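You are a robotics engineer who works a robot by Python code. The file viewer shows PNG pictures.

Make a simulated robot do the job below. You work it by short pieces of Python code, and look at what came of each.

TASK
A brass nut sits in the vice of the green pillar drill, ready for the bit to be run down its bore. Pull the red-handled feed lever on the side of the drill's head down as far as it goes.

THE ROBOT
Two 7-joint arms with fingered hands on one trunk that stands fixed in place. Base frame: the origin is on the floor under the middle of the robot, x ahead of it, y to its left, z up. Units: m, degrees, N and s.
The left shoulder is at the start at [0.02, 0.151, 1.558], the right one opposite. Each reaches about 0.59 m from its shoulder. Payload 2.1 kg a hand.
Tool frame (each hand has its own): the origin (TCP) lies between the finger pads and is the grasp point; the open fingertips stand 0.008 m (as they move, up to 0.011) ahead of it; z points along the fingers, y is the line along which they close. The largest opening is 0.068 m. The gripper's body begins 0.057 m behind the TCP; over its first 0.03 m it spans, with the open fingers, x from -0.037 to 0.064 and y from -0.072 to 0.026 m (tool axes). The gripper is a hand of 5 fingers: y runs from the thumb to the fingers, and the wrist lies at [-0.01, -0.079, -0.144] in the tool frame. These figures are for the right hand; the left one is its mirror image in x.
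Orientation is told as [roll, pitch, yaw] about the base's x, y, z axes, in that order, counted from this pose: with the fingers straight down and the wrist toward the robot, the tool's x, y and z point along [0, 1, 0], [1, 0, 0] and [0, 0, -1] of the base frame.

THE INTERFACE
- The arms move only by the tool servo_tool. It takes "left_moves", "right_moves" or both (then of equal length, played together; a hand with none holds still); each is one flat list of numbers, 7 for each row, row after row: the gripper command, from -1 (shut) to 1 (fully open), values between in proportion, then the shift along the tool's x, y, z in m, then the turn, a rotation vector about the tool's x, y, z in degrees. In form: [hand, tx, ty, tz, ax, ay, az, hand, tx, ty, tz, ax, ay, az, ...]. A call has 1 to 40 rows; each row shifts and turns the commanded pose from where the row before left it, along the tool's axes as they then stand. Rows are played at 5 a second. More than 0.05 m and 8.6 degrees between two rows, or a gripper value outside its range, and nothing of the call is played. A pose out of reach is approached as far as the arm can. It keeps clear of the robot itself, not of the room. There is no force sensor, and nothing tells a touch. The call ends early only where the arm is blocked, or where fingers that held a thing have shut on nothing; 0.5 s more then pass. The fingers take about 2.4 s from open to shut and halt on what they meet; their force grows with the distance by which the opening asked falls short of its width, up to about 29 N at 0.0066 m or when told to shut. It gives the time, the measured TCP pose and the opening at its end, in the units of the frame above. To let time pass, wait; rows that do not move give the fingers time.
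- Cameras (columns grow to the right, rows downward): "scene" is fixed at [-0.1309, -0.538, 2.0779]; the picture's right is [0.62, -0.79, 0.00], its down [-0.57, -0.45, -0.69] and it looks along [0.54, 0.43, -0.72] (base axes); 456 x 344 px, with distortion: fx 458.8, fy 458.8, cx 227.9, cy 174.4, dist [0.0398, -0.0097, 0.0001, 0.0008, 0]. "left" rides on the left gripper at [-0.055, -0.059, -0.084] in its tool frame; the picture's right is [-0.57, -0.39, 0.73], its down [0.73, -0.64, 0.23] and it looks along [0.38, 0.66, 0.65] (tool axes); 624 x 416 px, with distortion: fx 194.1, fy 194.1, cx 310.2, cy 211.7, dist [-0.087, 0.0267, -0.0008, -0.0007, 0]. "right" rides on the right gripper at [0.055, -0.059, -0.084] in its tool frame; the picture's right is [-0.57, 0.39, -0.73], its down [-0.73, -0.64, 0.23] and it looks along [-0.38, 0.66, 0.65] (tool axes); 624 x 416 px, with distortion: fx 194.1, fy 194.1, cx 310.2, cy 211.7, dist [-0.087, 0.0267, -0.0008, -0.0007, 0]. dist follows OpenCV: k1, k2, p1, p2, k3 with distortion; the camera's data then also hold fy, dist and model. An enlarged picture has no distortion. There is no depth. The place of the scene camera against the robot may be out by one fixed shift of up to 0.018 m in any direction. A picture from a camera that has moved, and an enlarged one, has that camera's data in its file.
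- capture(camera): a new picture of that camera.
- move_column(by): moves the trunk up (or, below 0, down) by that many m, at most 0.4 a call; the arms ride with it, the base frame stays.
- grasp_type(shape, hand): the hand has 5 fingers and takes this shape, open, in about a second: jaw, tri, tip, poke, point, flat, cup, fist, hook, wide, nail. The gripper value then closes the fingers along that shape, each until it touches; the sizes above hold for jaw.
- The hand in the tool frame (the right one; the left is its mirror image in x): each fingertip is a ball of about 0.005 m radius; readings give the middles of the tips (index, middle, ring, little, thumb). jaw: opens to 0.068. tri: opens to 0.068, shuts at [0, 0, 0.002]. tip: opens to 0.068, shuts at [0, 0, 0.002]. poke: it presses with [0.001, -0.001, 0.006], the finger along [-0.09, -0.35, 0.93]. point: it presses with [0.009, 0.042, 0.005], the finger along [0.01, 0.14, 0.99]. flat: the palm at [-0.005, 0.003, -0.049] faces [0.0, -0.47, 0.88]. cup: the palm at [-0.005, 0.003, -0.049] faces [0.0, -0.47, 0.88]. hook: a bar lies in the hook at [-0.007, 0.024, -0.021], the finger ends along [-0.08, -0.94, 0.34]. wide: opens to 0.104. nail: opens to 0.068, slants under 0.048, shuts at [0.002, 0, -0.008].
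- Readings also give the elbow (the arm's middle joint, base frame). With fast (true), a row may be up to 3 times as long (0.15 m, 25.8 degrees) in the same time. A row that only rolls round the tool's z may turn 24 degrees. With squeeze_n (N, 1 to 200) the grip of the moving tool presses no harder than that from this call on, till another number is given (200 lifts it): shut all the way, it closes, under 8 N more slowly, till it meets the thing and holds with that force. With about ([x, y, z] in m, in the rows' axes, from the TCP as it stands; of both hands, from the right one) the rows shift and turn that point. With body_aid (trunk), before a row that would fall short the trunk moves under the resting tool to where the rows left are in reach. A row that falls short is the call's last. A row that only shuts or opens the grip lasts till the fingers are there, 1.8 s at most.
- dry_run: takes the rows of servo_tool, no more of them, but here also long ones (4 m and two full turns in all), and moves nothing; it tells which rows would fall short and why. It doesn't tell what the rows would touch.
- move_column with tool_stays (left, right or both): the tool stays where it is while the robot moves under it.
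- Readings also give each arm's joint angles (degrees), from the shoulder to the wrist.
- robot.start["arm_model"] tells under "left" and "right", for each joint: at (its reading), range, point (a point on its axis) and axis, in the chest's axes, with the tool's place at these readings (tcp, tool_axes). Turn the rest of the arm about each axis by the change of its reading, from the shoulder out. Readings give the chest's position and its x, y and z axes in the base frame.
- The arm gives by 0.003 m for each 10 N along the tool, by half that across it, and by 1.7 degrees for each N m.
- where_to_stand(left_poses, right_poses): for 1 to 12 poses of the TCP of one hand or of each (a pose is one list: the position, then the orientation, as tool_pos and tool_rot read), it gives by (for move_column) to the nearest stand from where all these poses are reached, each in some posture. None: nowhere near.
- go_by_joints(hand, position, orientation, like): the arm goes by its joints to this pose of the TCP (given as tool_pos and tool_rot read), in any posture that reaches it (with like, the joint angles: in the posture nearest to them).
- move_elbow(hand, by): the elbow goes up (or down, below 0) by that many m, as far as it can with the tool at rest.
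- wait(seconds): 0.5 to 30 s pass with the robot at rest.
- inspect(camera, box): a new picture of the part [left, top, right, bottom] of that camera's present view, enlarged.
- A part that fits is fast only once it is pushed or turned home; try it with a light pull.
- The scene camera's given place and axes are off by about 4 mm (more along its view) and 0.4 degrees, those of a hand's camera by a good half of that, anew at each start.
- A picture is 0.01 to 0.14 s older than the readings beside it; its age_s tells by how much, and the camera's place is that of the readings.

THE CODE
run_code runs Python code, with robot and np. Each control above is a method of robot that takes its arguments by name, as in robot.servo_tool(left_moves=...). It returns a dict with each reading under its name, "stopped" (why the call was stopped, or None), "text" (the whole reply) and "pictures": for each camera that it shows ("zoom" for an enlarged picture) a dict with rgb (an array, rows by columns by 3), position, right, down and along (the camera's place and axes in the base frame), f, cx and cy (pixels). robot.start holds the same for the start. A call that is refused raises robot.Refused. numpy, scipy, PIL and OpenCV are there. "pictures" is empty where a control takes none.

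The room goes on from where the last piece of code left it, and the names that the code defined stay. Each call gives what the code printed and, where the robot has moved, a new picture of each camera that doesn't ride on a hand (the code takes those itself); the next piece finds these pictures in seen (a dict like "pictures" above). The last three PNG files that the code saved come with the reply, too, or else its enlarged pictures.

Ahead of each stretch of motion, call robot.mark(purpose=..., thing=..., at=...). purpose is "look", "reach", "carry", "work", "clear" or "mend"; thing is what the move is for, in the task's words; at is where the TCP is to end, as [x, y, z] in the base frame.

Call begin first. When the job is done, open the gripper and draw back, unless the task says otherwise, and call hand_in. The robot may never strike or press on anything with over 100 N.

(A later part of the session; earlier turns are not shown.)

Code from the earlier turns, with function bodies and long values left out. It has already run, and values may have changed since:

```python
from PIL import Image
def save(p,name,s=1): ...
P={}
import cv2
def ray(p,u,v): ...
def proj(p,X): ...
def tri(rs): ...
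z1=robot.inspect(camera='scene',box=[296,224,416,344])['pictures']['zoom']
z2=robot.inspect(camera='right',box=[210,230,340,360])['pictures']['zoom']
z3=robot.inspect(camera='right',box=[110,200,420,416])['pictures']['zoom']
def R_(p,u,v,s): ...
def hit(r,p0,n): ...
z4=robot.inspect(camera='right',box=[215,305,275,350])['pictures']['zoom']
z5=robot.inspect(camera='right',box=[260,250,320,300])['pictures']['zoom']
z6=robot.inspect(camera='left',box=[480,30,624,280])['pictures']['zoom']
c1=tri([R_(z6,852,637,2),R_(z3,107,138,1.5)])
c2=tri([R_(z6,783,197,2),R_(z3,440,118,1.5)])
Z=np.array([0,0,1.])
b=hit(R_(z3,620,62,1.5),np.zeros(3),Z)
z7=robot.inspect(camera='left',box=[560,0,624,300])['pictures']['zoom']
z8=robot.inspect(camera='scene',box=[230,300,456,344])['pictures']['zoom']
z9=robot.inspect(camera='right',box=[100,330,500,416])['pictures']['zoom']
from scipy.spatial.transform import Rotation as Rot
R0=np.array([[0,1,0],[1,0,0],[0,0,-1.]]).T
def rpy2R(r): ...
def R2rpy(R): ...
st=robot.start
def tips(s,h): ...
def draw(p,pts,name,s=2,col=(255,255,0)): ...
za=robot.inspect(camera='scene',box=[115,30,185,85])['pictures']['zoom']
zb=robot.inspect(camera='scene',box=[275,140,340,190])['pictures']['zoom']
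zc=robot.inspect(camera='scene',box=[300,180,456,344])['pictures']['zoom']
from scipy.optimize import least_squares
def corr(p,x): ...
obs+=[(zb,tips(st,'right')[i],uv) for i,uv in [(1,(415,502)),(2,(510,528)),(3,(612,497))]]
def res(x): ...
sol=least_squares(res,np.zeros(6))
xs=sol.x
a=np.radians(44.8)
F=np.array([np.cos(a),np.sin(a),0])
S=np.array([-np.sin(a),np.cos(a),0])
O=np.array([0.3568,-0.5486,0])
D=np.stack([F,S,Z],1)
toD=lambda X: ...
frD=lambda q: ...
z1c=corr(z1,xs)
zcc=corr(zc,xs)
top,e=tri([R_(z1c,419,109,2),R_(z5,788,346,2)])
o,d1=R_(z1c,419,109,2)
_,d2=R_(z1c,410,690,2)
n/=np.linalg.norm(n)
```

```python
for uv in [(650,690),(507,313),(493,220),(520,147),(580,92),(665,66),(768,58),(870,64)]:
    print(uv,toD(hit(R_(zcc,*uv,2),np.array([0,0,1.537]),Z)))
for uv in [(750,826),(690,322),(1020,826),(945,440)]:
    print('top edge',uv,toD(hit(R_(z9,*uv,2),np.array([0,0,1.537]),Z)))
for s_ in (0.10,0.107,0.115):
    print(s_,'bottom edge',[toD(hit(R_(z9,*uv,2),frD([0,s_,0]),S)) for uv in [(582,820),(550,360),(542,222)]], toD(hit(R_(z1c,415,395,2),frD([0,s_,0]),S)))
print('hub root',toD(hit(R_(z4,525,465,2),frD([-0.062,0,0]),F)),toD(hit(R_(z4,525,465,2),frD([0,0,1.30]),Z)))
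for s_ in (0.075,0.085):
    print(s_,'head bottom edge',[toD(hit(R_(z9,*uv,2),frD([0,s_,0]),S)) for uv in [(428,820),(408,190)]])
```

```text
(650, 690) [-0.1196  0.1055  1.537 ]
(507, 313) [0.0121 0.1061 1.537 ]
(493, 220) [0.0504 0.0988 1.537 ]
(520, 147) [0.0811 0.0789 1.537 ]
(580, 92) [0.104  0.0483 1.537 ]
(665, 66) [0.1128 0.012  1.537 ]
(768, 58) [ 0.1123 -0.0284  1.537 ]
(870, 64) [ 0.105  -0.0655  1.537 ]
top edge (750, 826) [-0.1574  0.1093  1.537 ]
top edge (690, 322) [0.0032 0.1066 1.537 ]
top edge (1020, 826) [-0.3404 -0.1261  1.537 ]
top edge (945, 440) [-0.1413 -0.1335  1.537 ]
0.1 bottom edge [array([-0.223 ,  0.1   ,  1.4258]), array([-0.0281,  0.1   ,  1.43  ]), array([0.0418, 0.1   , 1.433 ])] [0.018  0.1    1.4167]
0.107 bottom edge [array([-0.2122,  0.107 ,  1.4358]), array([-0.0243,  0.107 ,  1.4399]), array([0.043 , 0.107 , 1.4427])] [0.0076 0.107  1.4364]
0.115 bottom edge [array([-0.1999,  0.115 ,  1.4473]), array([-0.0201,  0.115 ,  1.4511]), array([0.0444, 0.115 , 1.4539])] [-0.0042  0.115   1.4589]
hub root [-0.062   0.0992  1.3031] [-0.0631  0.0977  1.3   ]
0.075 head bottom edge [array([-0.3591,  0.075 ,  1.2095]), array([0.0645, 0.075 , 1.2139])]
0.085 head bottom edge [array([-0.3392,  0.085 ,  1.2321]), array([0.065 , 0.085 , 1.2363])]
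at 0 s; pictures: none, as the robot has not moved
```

```python
hubD=np.array([-0.066,0.107,1.295]);Lg=0.228
def pose(th,out=0.0,tilt=15,r=None,hub=None,tang=0):
    hub=hubD if hub is None else hub; r=Lg if r is None else r
    t=np.radians(th);er=np.cos(t)*F+np.sin(t)*Z;T=np.sin(t)*F-np.cos(t)*Z
    k=np.radians(tilt)
    z=-(np.cos(k)*S+np.sin(k)*T);x=er;y=np.cross(z,x)
    R=np.stack([x,y,z],1)
    return frD(hub)+r*er-out*z+tang*T,R
am=st['arm_model']['right']
def fk(q,chest):
    Rm=np.eye(3);t=np.zeros(3);pts=[]
    for i in range(7):
        p=np.array(am['point'][i]);ax=np.array(am['axis'][i]);ax=ax/np.linalg.norm(ax)
        pts.append(Rm@p+t)
        Ri=Rot.from_rotvec(ax*np.radians(q[i]-am['at'][i])).as_matrix()
        t=t+Rm@(p-Ri@p);Rm=Rm@Ri
    C=np.array(st['chest axes']).T
    return chest+C@(Rm@np.array(am['tcp'])+t),C@Rm@np.array(am['tool_axes']).T,chest+np.array(pts)@C.T
lo,hi=np.array(am['range']).T
def ik(p,R,q0,chest):
    def f(q):
        a,b,_=fk(q,chest)
        return np.r_[(a-p)*1000,Rot.from_matrix(b@R.T).as_rotvec()*200,(q-q0)*0.02]
    s=least_squares(f,np.clip(q0,lo+2.01,hi-2.01),bounds=(lo+2,hi-2));return s.x,np.linalg.norm(s.fun[:6])
def interp(p0,Ra,p1,Rb,n):
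    rv=Rot.from_matrix(Ra.T@Rb).as_rotvec()
    return [(p0+(p1-p0)*s,Ra@Rot.from_rotvec(rv*s).as_matrix()) for s in np.arange(1,n+1)/n]
def rows(p0,Ra,path,g):
    out=[]
    for i,(p,R) in enumerate(path):
        gi=g[i] if hasattr(g,'__len__') else g
        out+=[float(gi)]+list(map(float,Ra.T@(p-p0)))+list(map(float,Rot.from_matrix(Ra.T@R).as_rotvec(degrees=True)))
        p0,Ra=p,R
    return out
ch0=np.array(st['chest position']);p0=np.array(st['right_tool_pos']);Rs=rpy2R(st['right_tool_rot'])
np.set_printoptions(precision=3,suppress=True,linewidth=160)
for dz in (-0.12,-0.2,-0.28):
    print('dz',dz);q=np.array(am['at']);ch=ch0+dz*Z
    path=interp(p0+dz*Z,Rs,*pose(60,0.05),8)+[pose(t) for t in range(60,-76,-15)]
    for i,(p,R) in enumerate(path):
        q,e=ik(p,R,q,ch)
        if i%2 or i==8: print(i,q.round(0),round(e,1),'elbow',toD(fk(q,ch)[2][3]))
print(robot.where_to_stand(right_poses=[list(map(float,np.r_[pose(t)[0],R2rpy(pose(t)[1])])) for t in range(60,-61,-15)])['text'])
```

```text
dz -0.12
1 [ 19.  74.  43. 119.  64. -98.  30.] 0.0 elbow [-0.088  0.345  1.404]
3 [ 12.  53.  43. 139.  23. -89.  46.] 0.0 elbow [-0.059  0.358  1.33 ]
5 [ 14.  35.  23. 138. -33. -74.  70.] 0.0 elbow [-0.007  0.379  1.277]
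7 [ 26.  27.   7. 114. -80. -79. 110.] 0.0 elbow [0.046 0.371 1.277]
8 [ 33.  31.   8.  99. -77. -74. 117.] 0.0 elbow [0.046 0.351 1.298]
9 [ 29.  31.  -1.  92. -88. -74. 123.] 0.0 elbow [0.041 0.361 1.287]
11 [  25.   32.  -18.   67. -107.  -78.  135.] 0.0 elbow [0.037 0.372 1.277]
13 [  34.   25.  -32.   14. -125.  -90.  154.] 8.5 elbow [0.078 0.37  1.282]
15 [  20.   33.  -35.   14. -136.  -82.  144.] 44.7 elbow [0.027 0.384 1.267]
17 [   8.   43.  -36.   14. -145.  -74.  136.] 67.7 elbow [-0.026  0.39   1.274]
dz -0.2
1 [ 23.  80.  39. 115.  67. -96.  32.] 0.0 elbow [-0.094  0.346  1.347]
3 [ 19.  66.  39. 134.  29. -92.  52.] 0.0 elbow [-0.074  0.343  1.296]
5 [ 25.  61.  14. 135. -19. -92.  79.] 0.0 elbow [-0.049  0.336  1.278]
7 [ 47.  48. -10. 112. -62. -95. 101.] 0.0 elbow [0.019 0.318 1.274]
8 [ 52.  48. -10.  96. -59. -86. 110.] 0.0 elbow [0.023 0.313 1.287]
9 [ 45.  48. -18.  95. -67. -84. 112.] 0.0 elbow [0.019 0.32  1.269]
11 [ 34.  49. -34.  85. -83. -81. 118.] 0.0 elbow [0.004 0.337 1.243]
13 [ 25.  50. -47.  65. -98. -81. 126.] 0.0 elbow [-0.01   0.351  1.227]
15 [  24.   45.  -59.   26. -112.  -85.  141.] 0.0 elbow [0.001 0.365 1.208]
17 [  13.   51.  -63.   14. -122.  -82.  140.] 22.9 elbow [-0.036  0.376  1.212]
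dz -0.28
1 [ 26.  88.  34. 110.  72. -93.  33.] 0.0 elbow [-0.101  0.352  1.293]
3 [ 25.  80.  33. 126.  37. -90.  59.] 0.0 elbow [-0.092  0.345  1.267]
5 [  8.  99.  25. 126.   8. -96. 107.] 0.0 elbow [-0.098  0.357  1.328]
7 [ -64.  113.   94.  102.  -25. -113.  117.] 0.9 elbow [-0.024  0.315  1.329]
8 [ -64.  116.   93.   85.  -23. -101.  125.] 0.0 elbow [-0.015  0.313  1.332]
9 [ -64.  116.   77.   90.  -27. -103.  126.] 0.0 elbow [-0.011  0.311  1.327]
11 [ -64.  122.   43.   94.  -34. -108.  130.] 0.0 elbow [0.005 0.306 1.319]
13 [ -64.  131.    6.   95.  -33. -113.  136.] 17.2 elbow [0.026 0.304 1.32 ]
15 [-64. 107.  -0.  92. -70. -92. 119.] 38.4 elbow [-0.057  0.323  1.284]
17 [ -14.   70.  -26.   49. -130.  -71.  135.] 0.1 elbow [-0.1    0.376  1.19 ]
by: -0.3
at 0 s; pictures: scene
```

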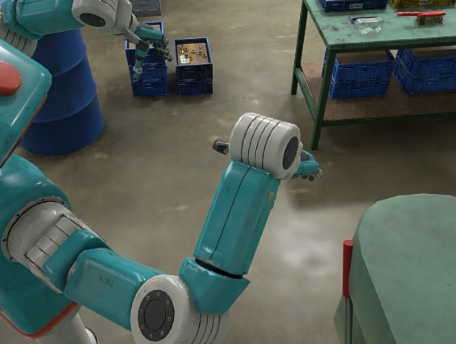

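```python
pg,Rg=pose(60.5,0.05)
path=interp(p0,Rs,pg,Rg,17)
box=np.array([[x,y,z] for x in(-.038,.016) for y in(-.044,.048) for z in(-.085,.007)]+[[x,y,z] for x in(-.037,.064) for y in(-.072,.026) for z in(-.057,-.087)]+[[-.01,-.079,-.144]])
q=np.array(am['at'])
for p,R in path:
    q,e=ik(p,R,q,ch0)
    print(toD(p),'minS',toD(p+box@R.T)[:,1].min().round(3),q.round(0),round(e,1))
rw=rows(p0,Rs,path,np.linspace(1,0.3,17))
print(robot.dry_run(right_moves=rw)['text'])
for dz in np.arange(-0.05,-0.26,-0.05):
    q,e=ik(pg,Rg,q,ch0+dz*Z);print(dz,q.round(0),e)
for t in range(60,-76,-15):
    q,e=ik(*pose(t,tilt=15),q,ch0-0.25*Z);print(t,q.round(0),round(e,1))
```

```text
[0.076 0.207 1.611] minS 0.146 [ 20.  96.  27.  99.  92. -93.  16.] 0.0
[0.075 0.204 1.603] minS 0.143 [ 21.  84.  34. 108.  80. -98.  21.] 0.0
[0.074 0.201 1.596] minS 0.14 [  20.   74.   40.  115.   69. -101.   24.] 0.0
[0.073 0.198 1.588] minS 0.139 [  17.   66.   45.  123.   60. -100.   26.] 0.0
[0.072 0.194 1.58 ] minS 0.138 [ 14.  59.  48. 129.  51. -98.  28.] 0.0
[0.07  0.191 1.572] minS 0.138 [ 11.  52.  50. 135.  42. -94.  30.] 0.0
[0.069 0.188 1.565] minS 0.139 [  8.  44.  49. 139.  32. -89.  32.] 0.0
[0.068 0.185 1.557] minS 0.14 [  8.  36.  47. 142.  21. -82.  32.] 1.9
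[0.067 0.181 1.549] minS 0.142 [ 10.  25.  45. 142.  11. -74.  29.] 6.7
[0.066 0.178 1.541] minS 0.145 [ 10.  14.  42. 142.  -0. -62.  30.] 5.7
[0.065 0.175 1.534] minS 0.147 [ 11.   4.  41. 142. -10. -51.  33.] 0.0
[0.063 0.172 1.526] minS 0.15 [ 14.  -5.  41. 138. -20. -38.  36.] 0.0
[0.062 0.168 1.518] minS 0.151 [ 19. -16.  46. 133. -28. -23.  39.] 0.0
[0.061 0.165 1.51 ] minS 0.153 [ 24. -21.  49. 126. -58. -12.  68.] 0.1
[0.06  0.162 1.503] minS 0.153 [ 15. -11.  36. 119. -97. -31. 118.] 0.0
[0.059 0.159 1.495] minS 0.145 [  15.   -7.   32.  111. -108.  -43.  134.] 0.0
[0.058 0.155 1.487] minS 0.137 [  18.   -5.   30.  103. -115.  -54.  145.] 0.0
right hand would fall short: row 9, 10 (row 9: joint 4 at its end (1 is at the shoulder); short by 0.005 m and 6.0 degrees; another posture of the arm reaches the last pose; with body_aid the robot looks for a place from which the rows are in reach)
right fingertips at the last pose, as now bent (base frame): [[0.258, -0.412, 1.509], [0.254, -0.417, 1.5], [0.249, -0.418, 1.49], [0.241, -0.411, 1.479], [0.316, -0.381, 1.469]]
-0.05 [  25.   -6.   31.  110. -110.  -48.  131.] 0.006529999987893049
-0.1 [  34.   -6.   31.  114. -104.  -43.  116.] 0.00722842519561705
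-0.15000000000000002 [ 45.  -6.  31. 115. -98. -40. 101.] 0.007298579222848038
-0.2 [ 56.  -5.  30. 112. -94. -39.  89.] 0.005855004538891439
-0.25 [ 68.  -3.  28. 106. -93. -40.  80.] 0.0035492252644303574
60 [ 72.   6.  29.  90. -96. -40.  92.] 0.0
45 [  58.    7.   23.   93. -101.  -37.   98.] 0.0
30 [  44.   11.   17.   93. -109.  -37.  106.] 0.0
15 [  31.   18.   11.   91. -116.  -40.  115.] 0.0
0 [  20.   26.    6.   87. -123.  -44.  122.] 0.0
-15 [  11.   34.    1.   81. -130.  -49.  129.] 0.0
-30 [   4.   41.   -2.   72. -136.  -54.  133.] 0.0
-45 [  -1.   47.   -6.   62. -142.  -60.  137.] 0.0
-60 [  -4.   52.  -11.   48. -148.  -67.  141.] 0.0
-75 [   1.   55.  -18.   26. -156.  -76.  146.] 0.0
at 0 s; pictures: scene
```

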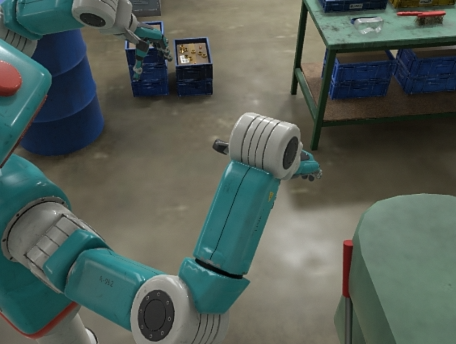

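```python
def mkpath(yawb,fb,n=18):
    out=[]
    for i,(p,R) in enumerate(interp(p0,Rs,pg,Rg,n)):
        w=np.sin(np.pi*(i+1)/n)
        out.append((p+fb*w*F,Rot.from_euler('z',yawb*w,degrees=True).as_matrix()@R))
    return out
for yawb,fb in [(-15,0),(-25,0),(-15,0.015),(0,0.03),(-25,0.015)]:
    path=mkpath(yawb,fb);q=np.array(am['at']);m=0;ms=1
    for p,R in path:
        q,e=ik(p,R,q,ch0);m=max(m,q[3]);ms=min(ms,toD(p+box@R.T)[:,1].min())
    rw=rows(p0,Rs,path,np.linspace(1,0.3,18))
    print(yawb,fb,m,ms,q.round(0),np.linalg.norm(np.reshape(rw,(-1,7))[:,4:],axis=1).max())
    print(robot.dry_run(right_moves=rw)['text'])
```

```text
-15 0 141.99999999999997 0.137146772545919 [ 12.  10.  16. 103. -99. -71. 139.] 9.64441155846708
right hand would fall short: row 8, 9, 10, 11, 12 (row 8: joint 4 at its end (1 is at the shoulder); short by 0.003 m and 3.0 degrees; another posture of the arm reaches the last pose; with body_aid the robot looks for a place from which the rows are in reach)
right fingertips at the last pose, as now bent (base frame): [[0.258, -0.412, 1.509], [0.254, -0.417, 1.5], [0.249, -0.418, 1.49], [0.241, -0.411, 1.479], [0.317, -0.381, 1.469]]
-25 0 141.99999999999997 0.137146772545919 [  11.   42.  -13.  103.  -73. -105.  142.] 11.024898007915505
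every row is in reach
right fingertips at the last pose, as now bent (base frame): [[0.258, -0.412, 1.509], [0.254, -0.417, 1.5], [0.249, -0.418, 1.49], [0.241, -0.411, 1.479], [0.316, -0.381, 1.469]]
-15 0.015 141.99999999999997 0.137146772545919 [  9.  24.   5. 103. -88. -85. 138.] 9.64441155846708
right hand would fall short: row 9, 10 (row 9: joint 4 at its end (1 is at the shoulder); short by 0.009 m and 9.0 degrees; another posture of the arm reaches the last pose; with body_aid the robot looks for a place from which the rows are in reach)
right fingertips at the last pose, as now bent (base frame): [[0.258, -0.411, 1.509], [0.254, -0.416, 1.5], [0.249, -0.418, 1.49], [0.241, -0.41, 1.479], [0.316, -0.381, 1.469]]
0 0.03 141.99999999999997 0.137146772545919 [  15.    0.   25.  103. -109.  -59.  143.] 7.842866357089907
right hand would fall short: row 9, 10 (row 9: joint 4 at its end (1 is at the shoulder); short by 0.003 m and 3.0 degrees; another posture of the arm reaches the last pose; with body_aid the robot looks for a place from which the rows are in reach)
right fingertips at the last pose, as now bent (base frame): [[0.258, -0.412, 1.509], [0.254, -0.417, 1.5], [0.249, -0.418, 1.49], [0.241, -0.41, 1.479], [0.317, -0.381, 1.469]]
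-25 0.015 141.60138942571953 0.137146772545919 [  14.   49.  -21.  103.  -66. -112.  145.] 11.024898007915505
every row is in reach
right fingertips at the last pose, as now bent (base frame): [[0.258, -0.412, 1.509], [0.254, -0.417, 1.5], [0.249, -0.418, 1.49], [0.241, -0.411, 1.479], [0.317, -0.381, 1.469]]
at 0 s; pictures: scene
```

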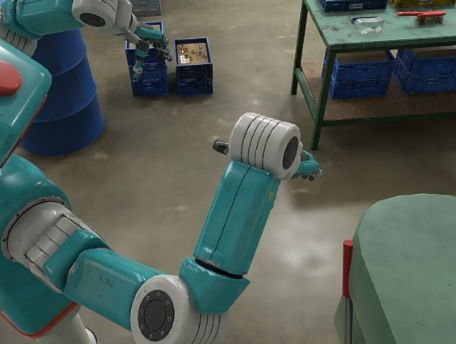

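```python
def resample(pa,Ra,path,deg=8.0):
    P_=[(pa,Ra)]+path
    c=np.r_[0,np.cumsum([np.degrees(Rot.from_matrix(P_[i][1].T@P_[i+1][1]).magnitude()) for i in range(len(path))])]
    n=int(np.ceil(c[-1]/deg))
    return [P_[int(np.argmin(abs(c-t)))] for t in np.linspace(0,c[-1],n+1)[1:]]
for yawb,fb in [(-25,0.015),(-20,0.025),(-30,0.02),(-10,0.035)]:
    path=resample(p0,Rs,mkpath(yawb,fb,600));q=np.array(am['at']);m=0;ms=1
    for p,R in path:
        q,e=ik(p,R,q,ch0);m=max(m,q[3]);ms=min(ms,toD(p+box@R.T)[:,1].min())
    rw=rows(p0,Rs,path,np.linspace(1,0.3,len(path)))
    print(yawb,fb,len(path),m,ms,q.round(0),np.linalg.norm(np.reshape(rw,(-1,7))[:,4:],axis=1).max())
    print(robot.dry_run(right_moves=rw)['text'][:150])
```

```text
-25 0.015 19 141.5681934199464 0.137146772545919 [  14.   49.  -22.  103.  -66. -112.  145.] 8.028944058363217
every row is in reach
right fingertips at the last pose, as now bent (base frame): [[0.258, -0.412, 1.509], [0.254, -0.417, 1.5], [0.249, -0.418, 1.49
-20 0.025 19 141.99999999999997 0.137146772545919 [  12.   47.  -18.  103.  -69. -109.  143.] 7.807925379625569
every row is in reach
right fingertips at the last pose, as now bent (base frame): [[0.258, -0.412, 1.509], [0.254, -0.417, 1.5], [0.249, -0.418, 1.49
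-30 0.02 19 139.3684130439957 0.137146772545919 [  14.   49.  -21.  103.  -66. -112.  145.] 8.20061499629001
right hand would fall short: row 11, 12, 13, 14, 15, 17, 19 (row 11: joint 6 at its end (1 is at the shoulder); short by 0.005 m and 5.0 degrees; anot
-10 0.035 18 141.99999999999997 0.137146772545919 [  9.  28.   1. 103. -85. -90. 139.] 8.07513572218956
every row is in reach
right fingertips at the last pose, as now bent (base frame): [[0.258, -0.412, 1.509], [0.254, -0.417, 1.5], [0.249, -0.418, 1.49
at 0 s; pictures: scene
```

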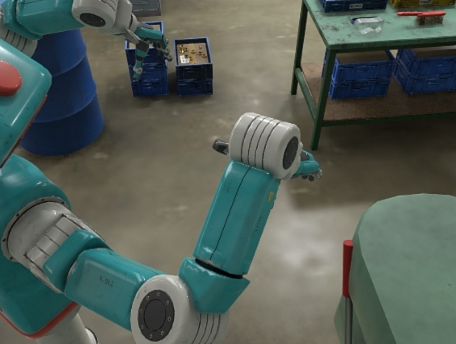

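```python
def show(r):
    print('t',r['clock'],'stopped',r['stopped'],'pos',r['right_tool_pos'],'D',toD(r['right_tool_pos']).round(4).tolist(),'rot',r['right_tool_rot'],'w',r['right_gripper_width'])
    print(' q',r['right_joint angles'],'elbowD',toD(r['right_elbow']),'chest',r['chest position']);print(' tips',r['right_fingertips'])
path=resample(p0,Rs,mkpath(-20,0.025,600))
rw=rows(p0,Rs,path,np.linspace(1,0.3,len(path)))
robot.mark(purpose='reach',thing='red-handled feed lever',at=list(map(float,pg)))
r=robot.servo_tool(right_moves=rw);show(r)
pr=robot.capture(camera='right')['pictures']['right'];
draw(pr,[top,frD(hubD),frD([0.006,0.107,1.431])],'right.png')
```

```text
t 5.1 stopped None pos [0.2869, -0.3973, 1.4881] D [0.057, 0.1566, 1.4881] rot [98.3, -28.5, -152.1] w 0.0437
 q [7.4, 36.7, -5.8, 105.9, -78.4, -99.2, 138.6] elbowD [-0.014  0.396  1.387] chest [0.0046, -0.0021, 1.5583]
 tips [[0.0037, 0.027, 0.0019], [-0.008, 0.0277, 0.0032], [-0.0178, 0.0266, 0.0002], [-0.0274, 0.0286, -0.0082], [-0.0008, -0.027, 0.0013]]
at 5 s; pictures: scene, right.png
```

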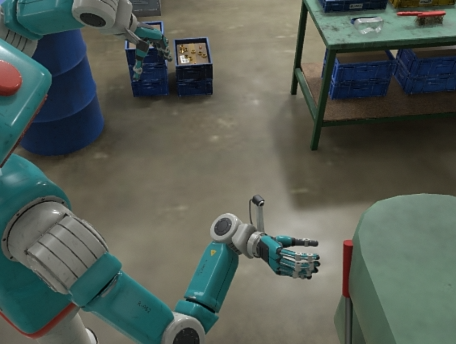

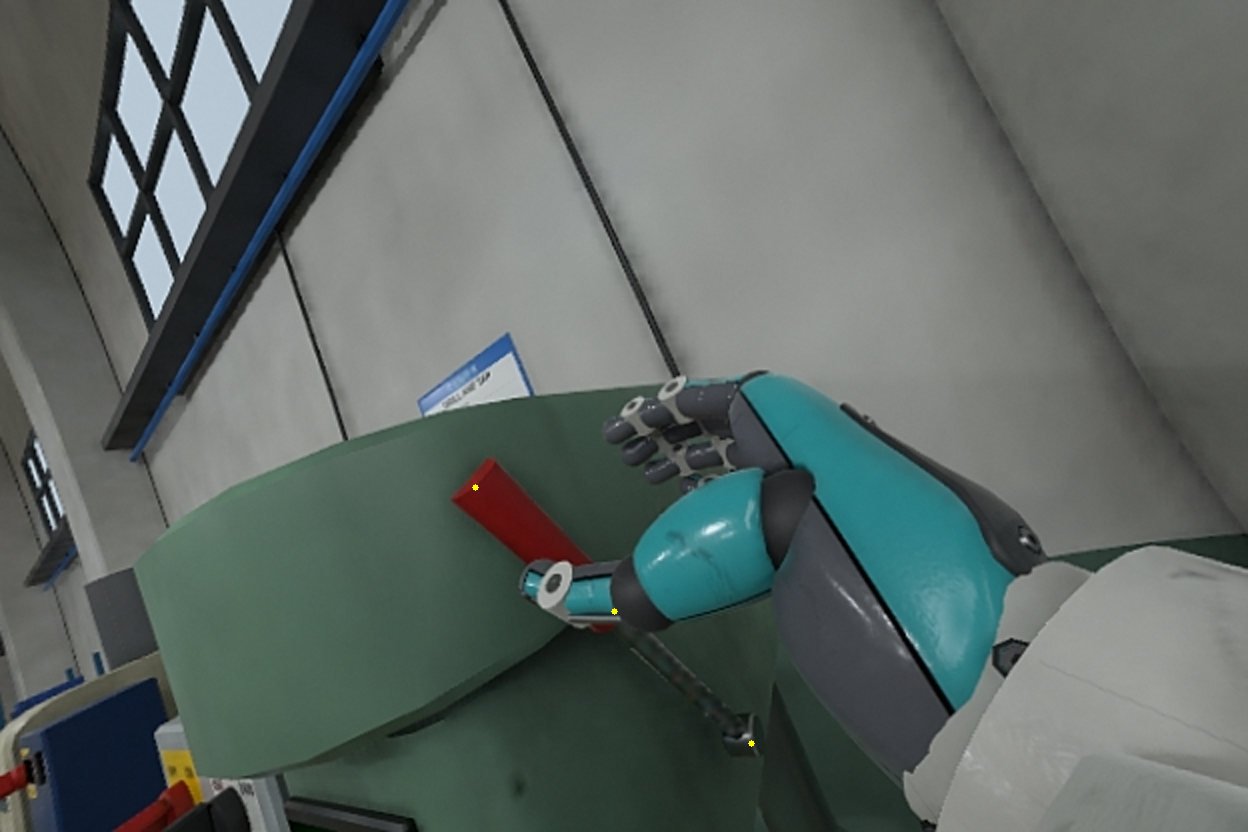

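```python
y1=robot.inspect(camera='right',box=[205,215,325,325])['pictures']['zoom']
y2=robot.inspect(camera='right',box=[290,295,400,390])['pictures']['zoom']
y3=robot.inspect(camera='scene',box=[280,220,370,305])['pictures']['zoom']
save(y1,'z0.png',2);save(y2,'z1.png',2);draw(corr(y3,xs),tips(r,'right'),'z2.png')
r1=r
```

```text
at 5 s; pictures: z0.png, z1.png, z2.png
```

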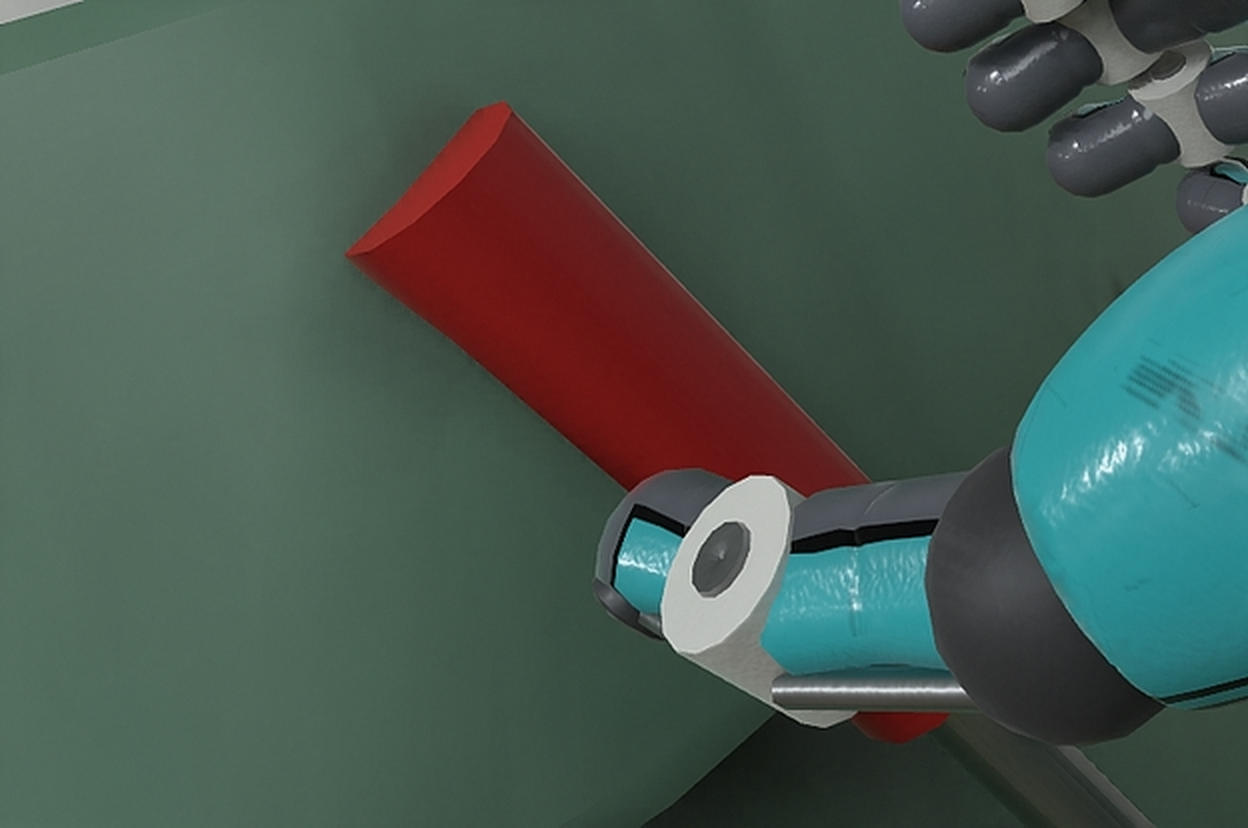

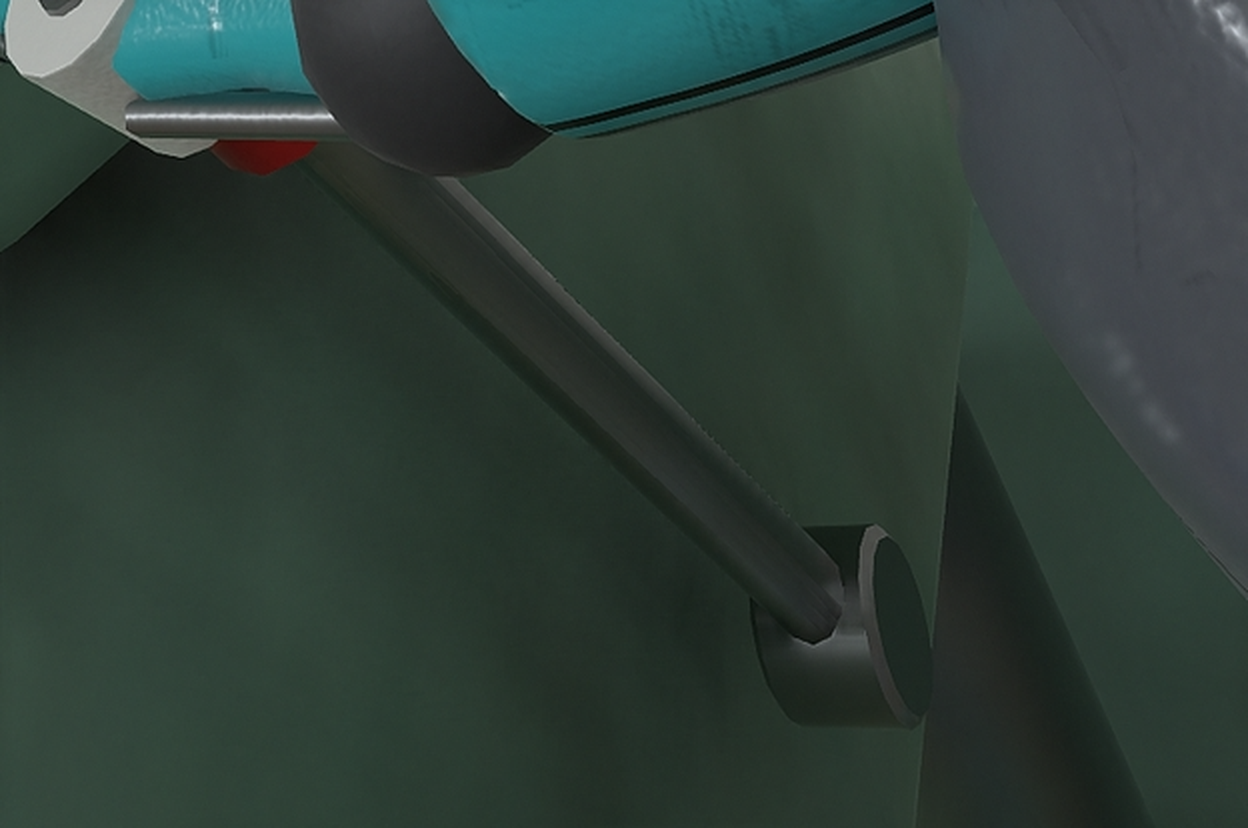

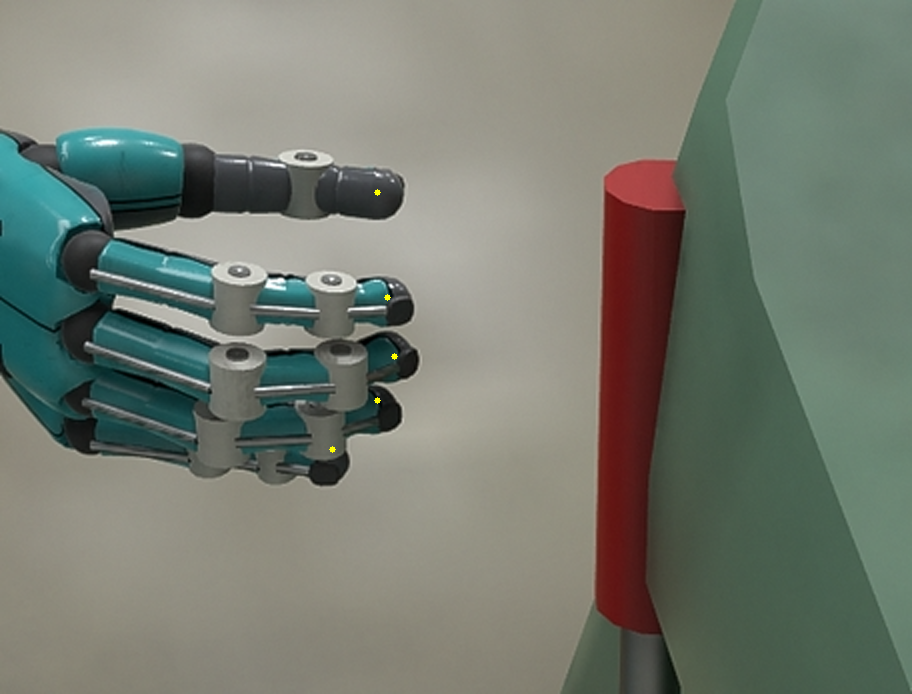

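```python
print(toD(tri([R_(y1,428,178,2),R_(z5,788,346,2),R_(corr(y3,xs),648,185,2)])[0]).round(4).tolist(),tri([R_(y1,428,178,2),R_(z5,788,346,2),R_(corr(y3,xs),648,185,2)])[1])
X,e=tri([R_(y2,903,626,2),R_(z4,368,527,2)]);print('hubface',toD(X).round(4).tolist(),e)
X,e=tri([R_(y2,815,605,2),R_(z4,478,470,2)]);print('rodbase',toD(X).round(4).tolist(),e)
print((proj(y1,tips(r1,'right'))+.5)*2)
def corh(p,x):
    C=np.stack([p['right'],p['down'],p['along']],1)
    return corr(p,np.r_[C@x[:3],C@x[3:]])
def dist(r,X): return np.cross(X-r[0],r[1])
def lined(r,A,e):
    n=np.cross(r[1],e);return (A-r[0])@n/np.linalg.norm(n)
def res(x):
    s_,h_=x[:6],x[6:12];hub=frD(x[12:15]);th,L,hf,hr=x[15:19]
    er=np.cos(th)*F+np.sin(th)*Z;tp=hub+L*er
    r=[]
    for p,X,uv in obs: r+=list(dist(R_(corr(p,s_),*uv,2),X)/0.002)
    for i,uv in [(0,(389,300)),(1,(395,357)),(2,(378,408)),(4,(379,194))]: r+=list(dist(R_(corr(y3,s_),*uv,2),tips(r1,'right')[i])/0.001)
    for i,uv in [(0,(948,5)),(1,(1010,87)),(2,(1090,155))]: r+=list(dist(R_(corh(y1,h_),*uv,2),tips(r1,'right')[i])/0.001)
    for ry in [R_(corh(y1,h_),428,178,2),R_(corh(z5,h_),788,346,2),R_(corr(y3,s_),648,185,2)]: r+=list(dist(ry,tp)/0.0008)
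    for ry in [R_(corh(y2,h_),903,626,2),R_(corh(z4,h_),368,527,2)]: r+=list(dist(ry,hub+hf*S)/0.0008)
    for ry in [R_(corh(y2,h_),815,605,2),R_(corh(z4,h_),478,470,2)]: r+=list(dist(ry,hub+hr*er)/0.0015)
    for ry in [R_(corr(z1,s_),410,690,2),R_(corh(y2,h_),490,278,2),R_(corh(z4,h_),655,298,2)]: r+=[lined(ry,hub,er)/0.0006]
    r+=list(s_[:3]/0.012)+list(s_[3:]/np.radians(0.4))+list(h_[:3]/0.0025)+list(h_[3:]/np.radians(0.25))
    return np.array(r)
sol=least_squares(res,np.r_[xs,np.zeros(6),hubD,np.radians(60),0.243,0.012,0.015],x_scale=0.001)
x=sol.x;sd=np.sqrt(np.diag(np.linalg.inv(sol.jac.T@sol.jac)))
np.set_printoptions(precision=4)
print(sol.cost,x,sd,np.degrees(x[15]),'top',x[12:15]+x[16]*np.array([np.cos(x[15]),0,np.sin(x[15])]))
xs2,xh=x[:6],x[6:12]
print('dia',215/2/y1['f']*((top-y1['position'])@y1['along']))
```

```text
[0.052, 0.1083, 1.5095] [np.float64(0.0010166351427519146), np.float64(0.0008887766368390745), np.float64(0.0006061262170529446)]
hubface [-0.0612, 0.1175, 1.3042] [np.float64(0.0007563577431249437), np.float64(0.0007563577431249708)]
rodbase [-0.0579, 0.1072, 1.3103] [np.float64(0.000984608440309491), np.float64(0.0009846084403095767)]
[[ 943.893   10.014]
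 [1004.72    93.649]
 [1077.523  164.883]
 [1201.684  204.056]
 [ 680.774  559.442]]
7.760339824338243 [ 0.0125 -0.01    0.0122  0.0052  0.0007  0.0044 -0.0005  0.0009  0.0019  0.0003  0.0017 -0.0035 -0.0618  0.1078  1.305   1.0624  0.2335  0.0091  0.0088] [0.0034 0.0031 0.0037 0.0039 0.0054 0.0036 0.0007 0.0007 0.0017 0.0033 0.0033 0.0035 0.0022 0.0006 0.0032 0.0045 0.0038 0.0013 0.0034] 60.87132643905028 top [0.0519 0.1078 1.509 ]
dia 0.022095631200080477
at 5 s; pictures: none, as the robot has not moved
```

```python
hubD=x[12:15].copy();th0=np.degrees(x[15]);L=x[16]
er0=np.cos(x[15])*F+np.sin(x[15])*Z;T0=np.sin(x[15])*F-np.cos(x[15])*Z;top=frD(hubD)+L*er0
for p,uvs in [(corr(y3,xs2),[(674,160),(675,180),(685,209),(605,183)]),(corh(z5,xh),[(815,235),(820,320),(868,462),(700,300),(757,425)])]:
    for uv in uvs:
        X=hit(R_(p,*uv,2),top,er0);print(uv,'T,S',round((X-top)@T0,4),round((X-top)@S,4),toD(X))
robot.mark(purpose='reach',thing='red-handled feed lever',at=list(map(float,pg)))
r=robot.move_column(by=-0.23,tool_stays='right');show(r);print(r['text'])
```

```text
(674, 160) T,S 0.0098 -0.0075 [0.0605 0.1003 1.5042]
(675, 180) T,S 0.0016 -0.0047 [0.0533 0.1031 1.5082]
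(685, 209) T,S -0.0104 -0.0023 [0.0428 0.1055 1.5141]
(605, 183) T,S 0.0031 0.0083 [0.0546 0.116  1.5075]
(815, 235) T,S 0.0088 -0.0078 [0.0596 0.1    1.5047]
(820, 320) T,S 0.0013 -0.0037 [0.0531 0.1041 1.5084]
(868, 462) T,S -0.0112 -0.0013 [0.0421 0.1065 1.5145]
(700, 300) T,S 0.0051 0.0078 [0.0564 0.1155 1.5065]
(757, 425) T,S -0.006 0.0081 [0.0466 0.1158 1.5119]
t 9.1 stopped None pos [0.2867, -0.396, 1.4882] D [0.0578, 0.1577, 1.4882] rot [98.3, -28.5, -152.0] w 0.0437
 q [54.4, 43.4, -6.4, 113.4, -61.9, -90.1, 91.5] elbowD [0.0425 0.3094 1.2527] chest [0.0093, -0.0026, 1.3297]
 tips [[0.0037, 0.027, 0.0019], [-0.008, 0.0277, 0.0032], [-0.0178, 0.0266, 0.0002], [-0.0274, 0.0286, -0.0082], [-0.0008, -0.027, 0.0013]]
clock: 9.1
left_tool_pos: [0.3368, -0.019, 1.4158]
left_tool_rot: [0.0, 0.2, 0.1]
left_gripper_width: 0.0677
left_shape: jaw
left_fingertips: [[-0.0038, 0.0383, 0.0017], [0.0071, 0.0382, 0.0035], [0.018, 0.0391, 0.0005], [0.0279, 0.0364, -0.0123], [0.0006, -0.0396, 0.0014]]
left_joint angles: [116.0, 5.1, -58.4, 77.1, 69.5, -116.0, 63.9]
left_elbow: [0.2175, 0.1482, 1.4311]
right_tool_pos: [0.2867, -0.396, 1.4882]
right_tool_rot: [98.3, -28.5, -152.0]
right_gripper_width: 0.0437
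right_shape: jaw
right_fingertips: [[0.0037, 0.027, 0.0019], [-0.008, 0.0277, 0.0032], [-0.0178, 0.0266, 0.0002], [-0.0274, 0.0286, -0.0082], [-0.0008, -0.027, 0.0013]]
right_joint angles: [54.4, 43.4, -6.4, 113.4, -61.9, -90.1, 91.5]
right_elbow: [0.169, -0.2991, 1.2527]
trunk travel left (down, up): [-0.567, 0.336]
chest position: [0.0093, -0.0026, 1.3297]
chest axes: [[0.9997, 0.0, -0.0225], [0.0, 1.0, 0.0016], [0.0225, -0.0016, 0.9997]]
at 9 s; pictures: scene
```

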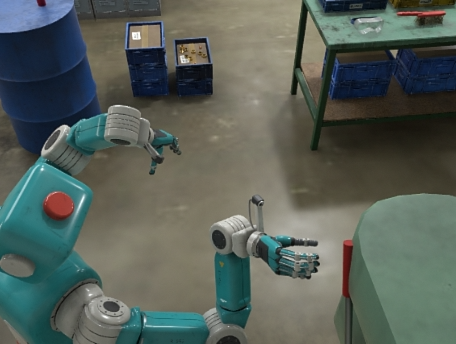

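```python
Lg=0.2205
def cur(r): return np.array(r['right_tool_pos']),rpy2R(r['right_tool_rot'])
pc,Rc=cur(r)
path=[pose(th0,o) for o in (0.038,0.026,0.016,0.010,0.0065,0.006,0.006)]
arc=[pose(t,-0.003) for t in np.arange(55,-61,-5)]
print(robot.dry_run(right_moves=rows(pc,Rc,path+arc,0))['text'])
robot.mark(purpose='reach',thing='red-handled feed lever',at=list(map(float,path[-1][0])))
r=robot.servo_tool(right_moves=rows(pc,Rc,path,[0.3,0.2,0.1,0.05,0,-0.2,-0.39]));show(r)
pcmd,Rcmd=path[-1];print('err tool',Rcmd.T@(cur(r)[0]-pcmd))
def pics(bs=[300,215,400,310],br=[215,170,375,320]):
    a=robot.inspect(camera='scene',box=bs)['pictures']['zoom'];b=robot.inspect(camera='right',box=br)['pictures']['zoom']
    save(a,'z0.png',2);save(b,'z1.png',2);return a,b
a1,b1=pics()
```

```text
every row is in reach
right fingertips at the last pose, as now bent (base frame): [[0.331, -0.419, 1.123], [0.328, -0.424, 1.132], [0.322, -0.426, 1.141], [0.312, -0.424, 1.15], [0.307, -0.462, 1.1]]
t 12.3 stopped None pos [0.3087, -0.4348, 1.4954] D [0.0461, 0.1146, 1.4954] rot [98.2, -27.9, -152.6] w 0.0224
 q [59.2, 43.9, -5.8, 98.8, -60.9, -82.2, 99.8] elbowD [0.0432 0.3049 1.2657] chest [0.0095, -0.0028, 1.3297]
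 tips [[0.0038, 0.015, 0.0023], [-0.0068, 0.0153, 0.0026], [-0.0182, 0.016, 0.0], [-0.0271, 0.0167, -0.0082], [-0.0002, -0.0145, 0.0025]]
err tool [-0.0017  0.0003 -0.001 ]
at 12 s; pictures: scene, z0.png, z1.png
```

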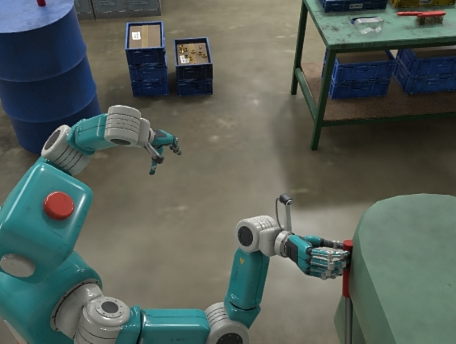

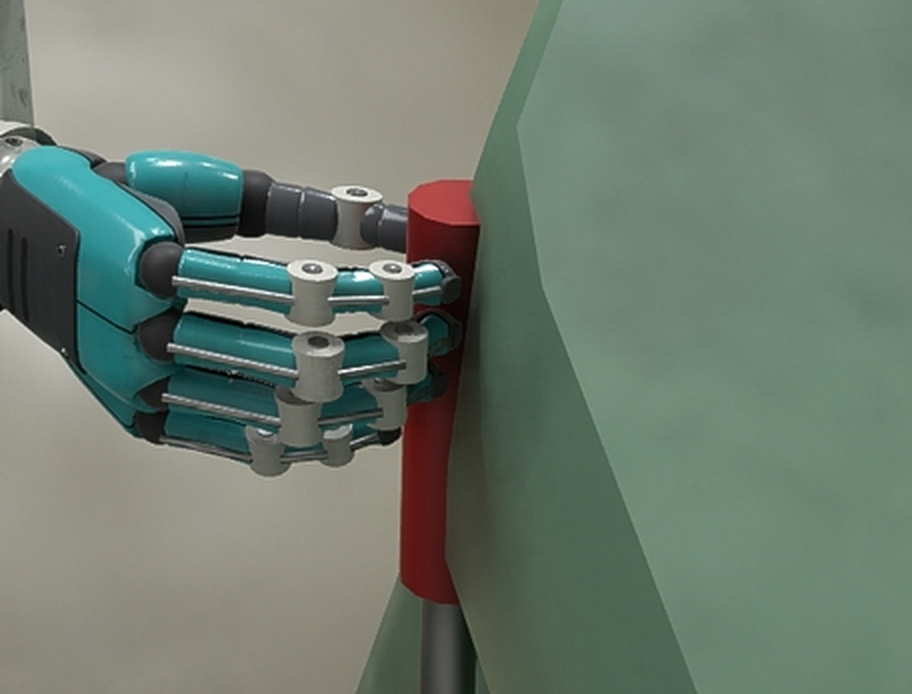

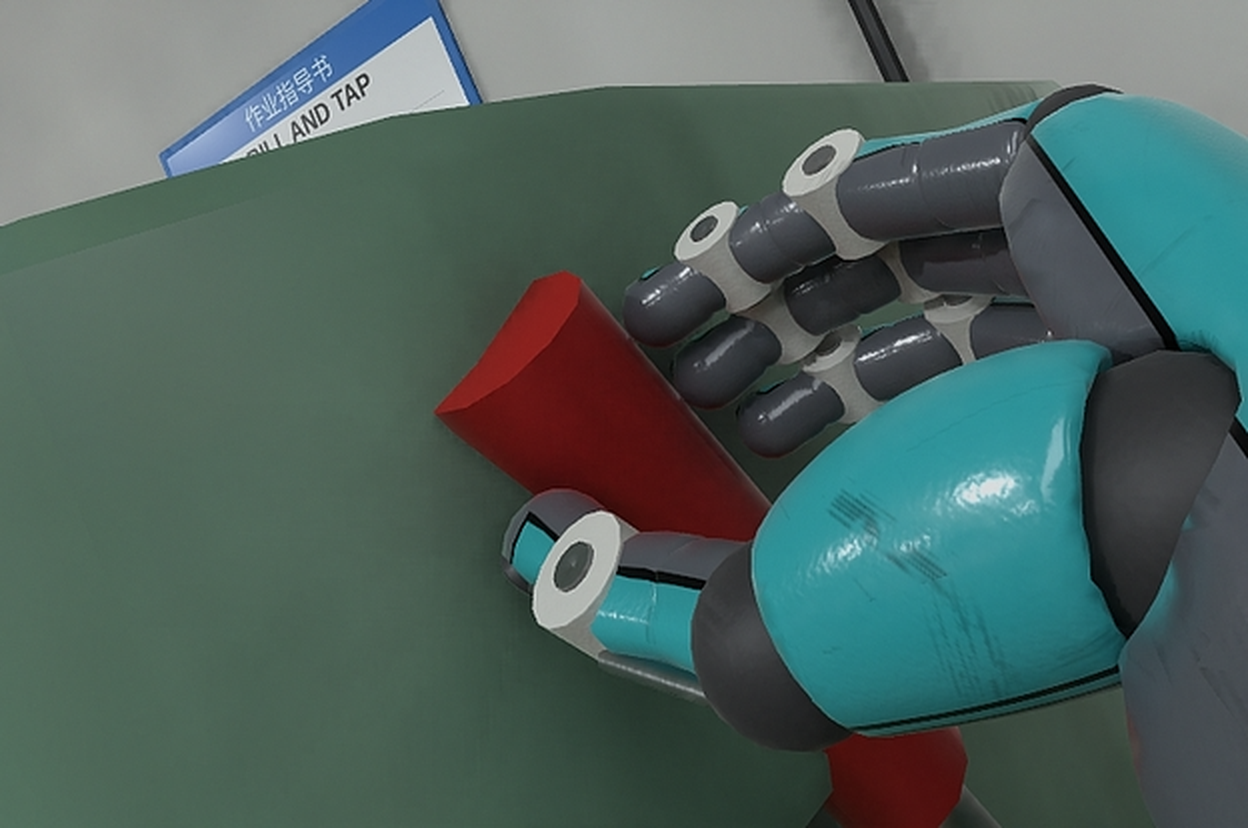

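```python
seq=[(59,0.005),(56,0.004),(52.5,0.002),(49,0.0),(45,-0.003),(41,-0.005),(38,-0.005)]
path=[pose(t,o) for t,o in seq]
robot.mark(purpose='work',thing='red-handled feed lever',at=list(map(float,path[-1][0])))
r=robot.servo_tool(right_moves=rows(pcmd,Rcmd,path,-0.39));show(r)
pcmd,Rcmd=path[-1]
def err(r):
    p,R=cur(r);d=toD(p)-hubD
    print('err tool',Rcmd.T@(p-pcmd),Rot.from_matrix(Rcmd.T@R).as_rotvec(degrees=True).round(2),'angle',np.degrees(np.arctan2(d[2],d[0])).round(2),'r',np.hypot(d[0],d[2]).round(4))
err(r)
a2,b2=pics([300,185,410,310])
```

```text
t 14.2 stopped None pos [0.3626, -0.3977, 1.4393] D [0.1104, 0.103, 1.4393] rot [108.4, -49.5, -159.1] w 0.0214
 q [46.2, 45.5, -15.1, 96.4, -71.1, -76.4, 105.0] elbowD [0.0288 0.3209 1.2367] chest [0.0087, -0.0038, 1.3303]
 tips [[0.0034, 0.0147, 0.0019], [-0.0068, 0.0141, 0.0022], [-0.0182, 0.016, 0.0], [-0.0271, 0.0167, -0.0082], [-0.0002, -0.0145, 0.0025]]
err tool [-0.0021 -0.0015 -0.0004] [-0.26 -0.22 -0.01] angle 37.94 r 0.2184
at 14 s; pictures: scene, z0.png, z1.png
```

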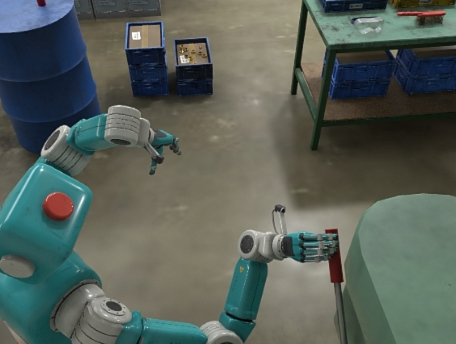

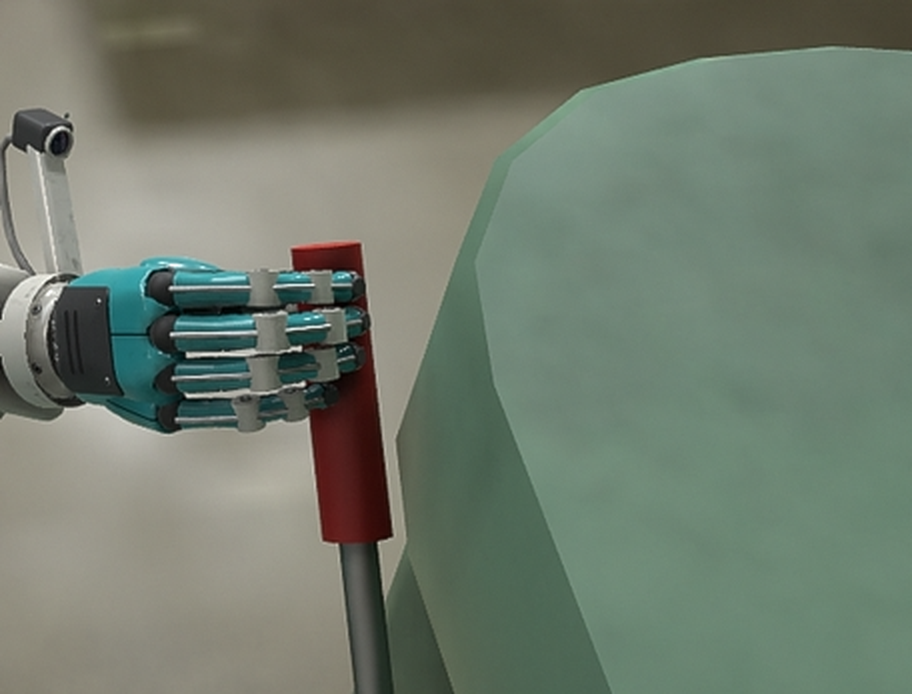

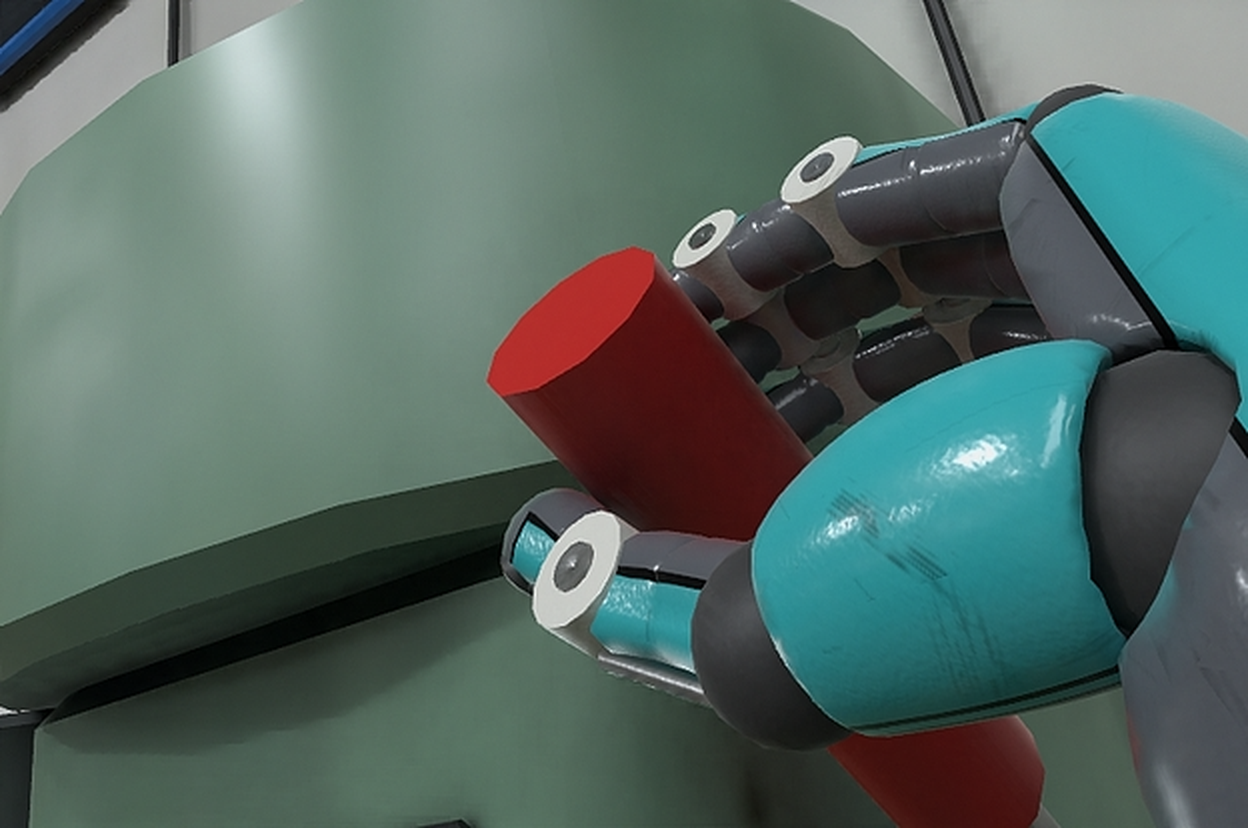

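```python
pr=robot.capture(camera='right')['pictures']['right'];save(pr,'right.png',2)
l1=robot.inspect(camera='left',box=[600,0,624,200])['pictures']['zoom'];save(l1,'z0.png',2)
c2=robot.inspect(camera='right',box=[150,330,560,416])['pictures']['zoom'];save(c2,'z1.png',2)
X=hit(R_(corh(b2,xh),572,320,2),frD(hubD),S);d=toD(X)-hubD;print(toD(X),np.degrees(np.arctan2(d[2],d[0])),np.hypot(d[0],d[2]))
X,e=tri([R_(corh(b2,xh),572,320,2),R_(corr(a2,xs2),326,246,2)]);d=toD(X)-hubD;print(toD(X),e,np.degrees(np.arctan2(d[2],d[0])),np.hypot(d[0],d[2]))
```

```text
[0.1247 0.1078 1.4492] 37.69239603064625 0.23570998975608748
[0.123  0.1067 1.4496] [np.float64(0.00036959313163562437), np.float64(0.00036959313163567966)] 38.052672577004174 0.2346106791729068
at 14 s; pictures: right.png, z0.png, z1.png
```

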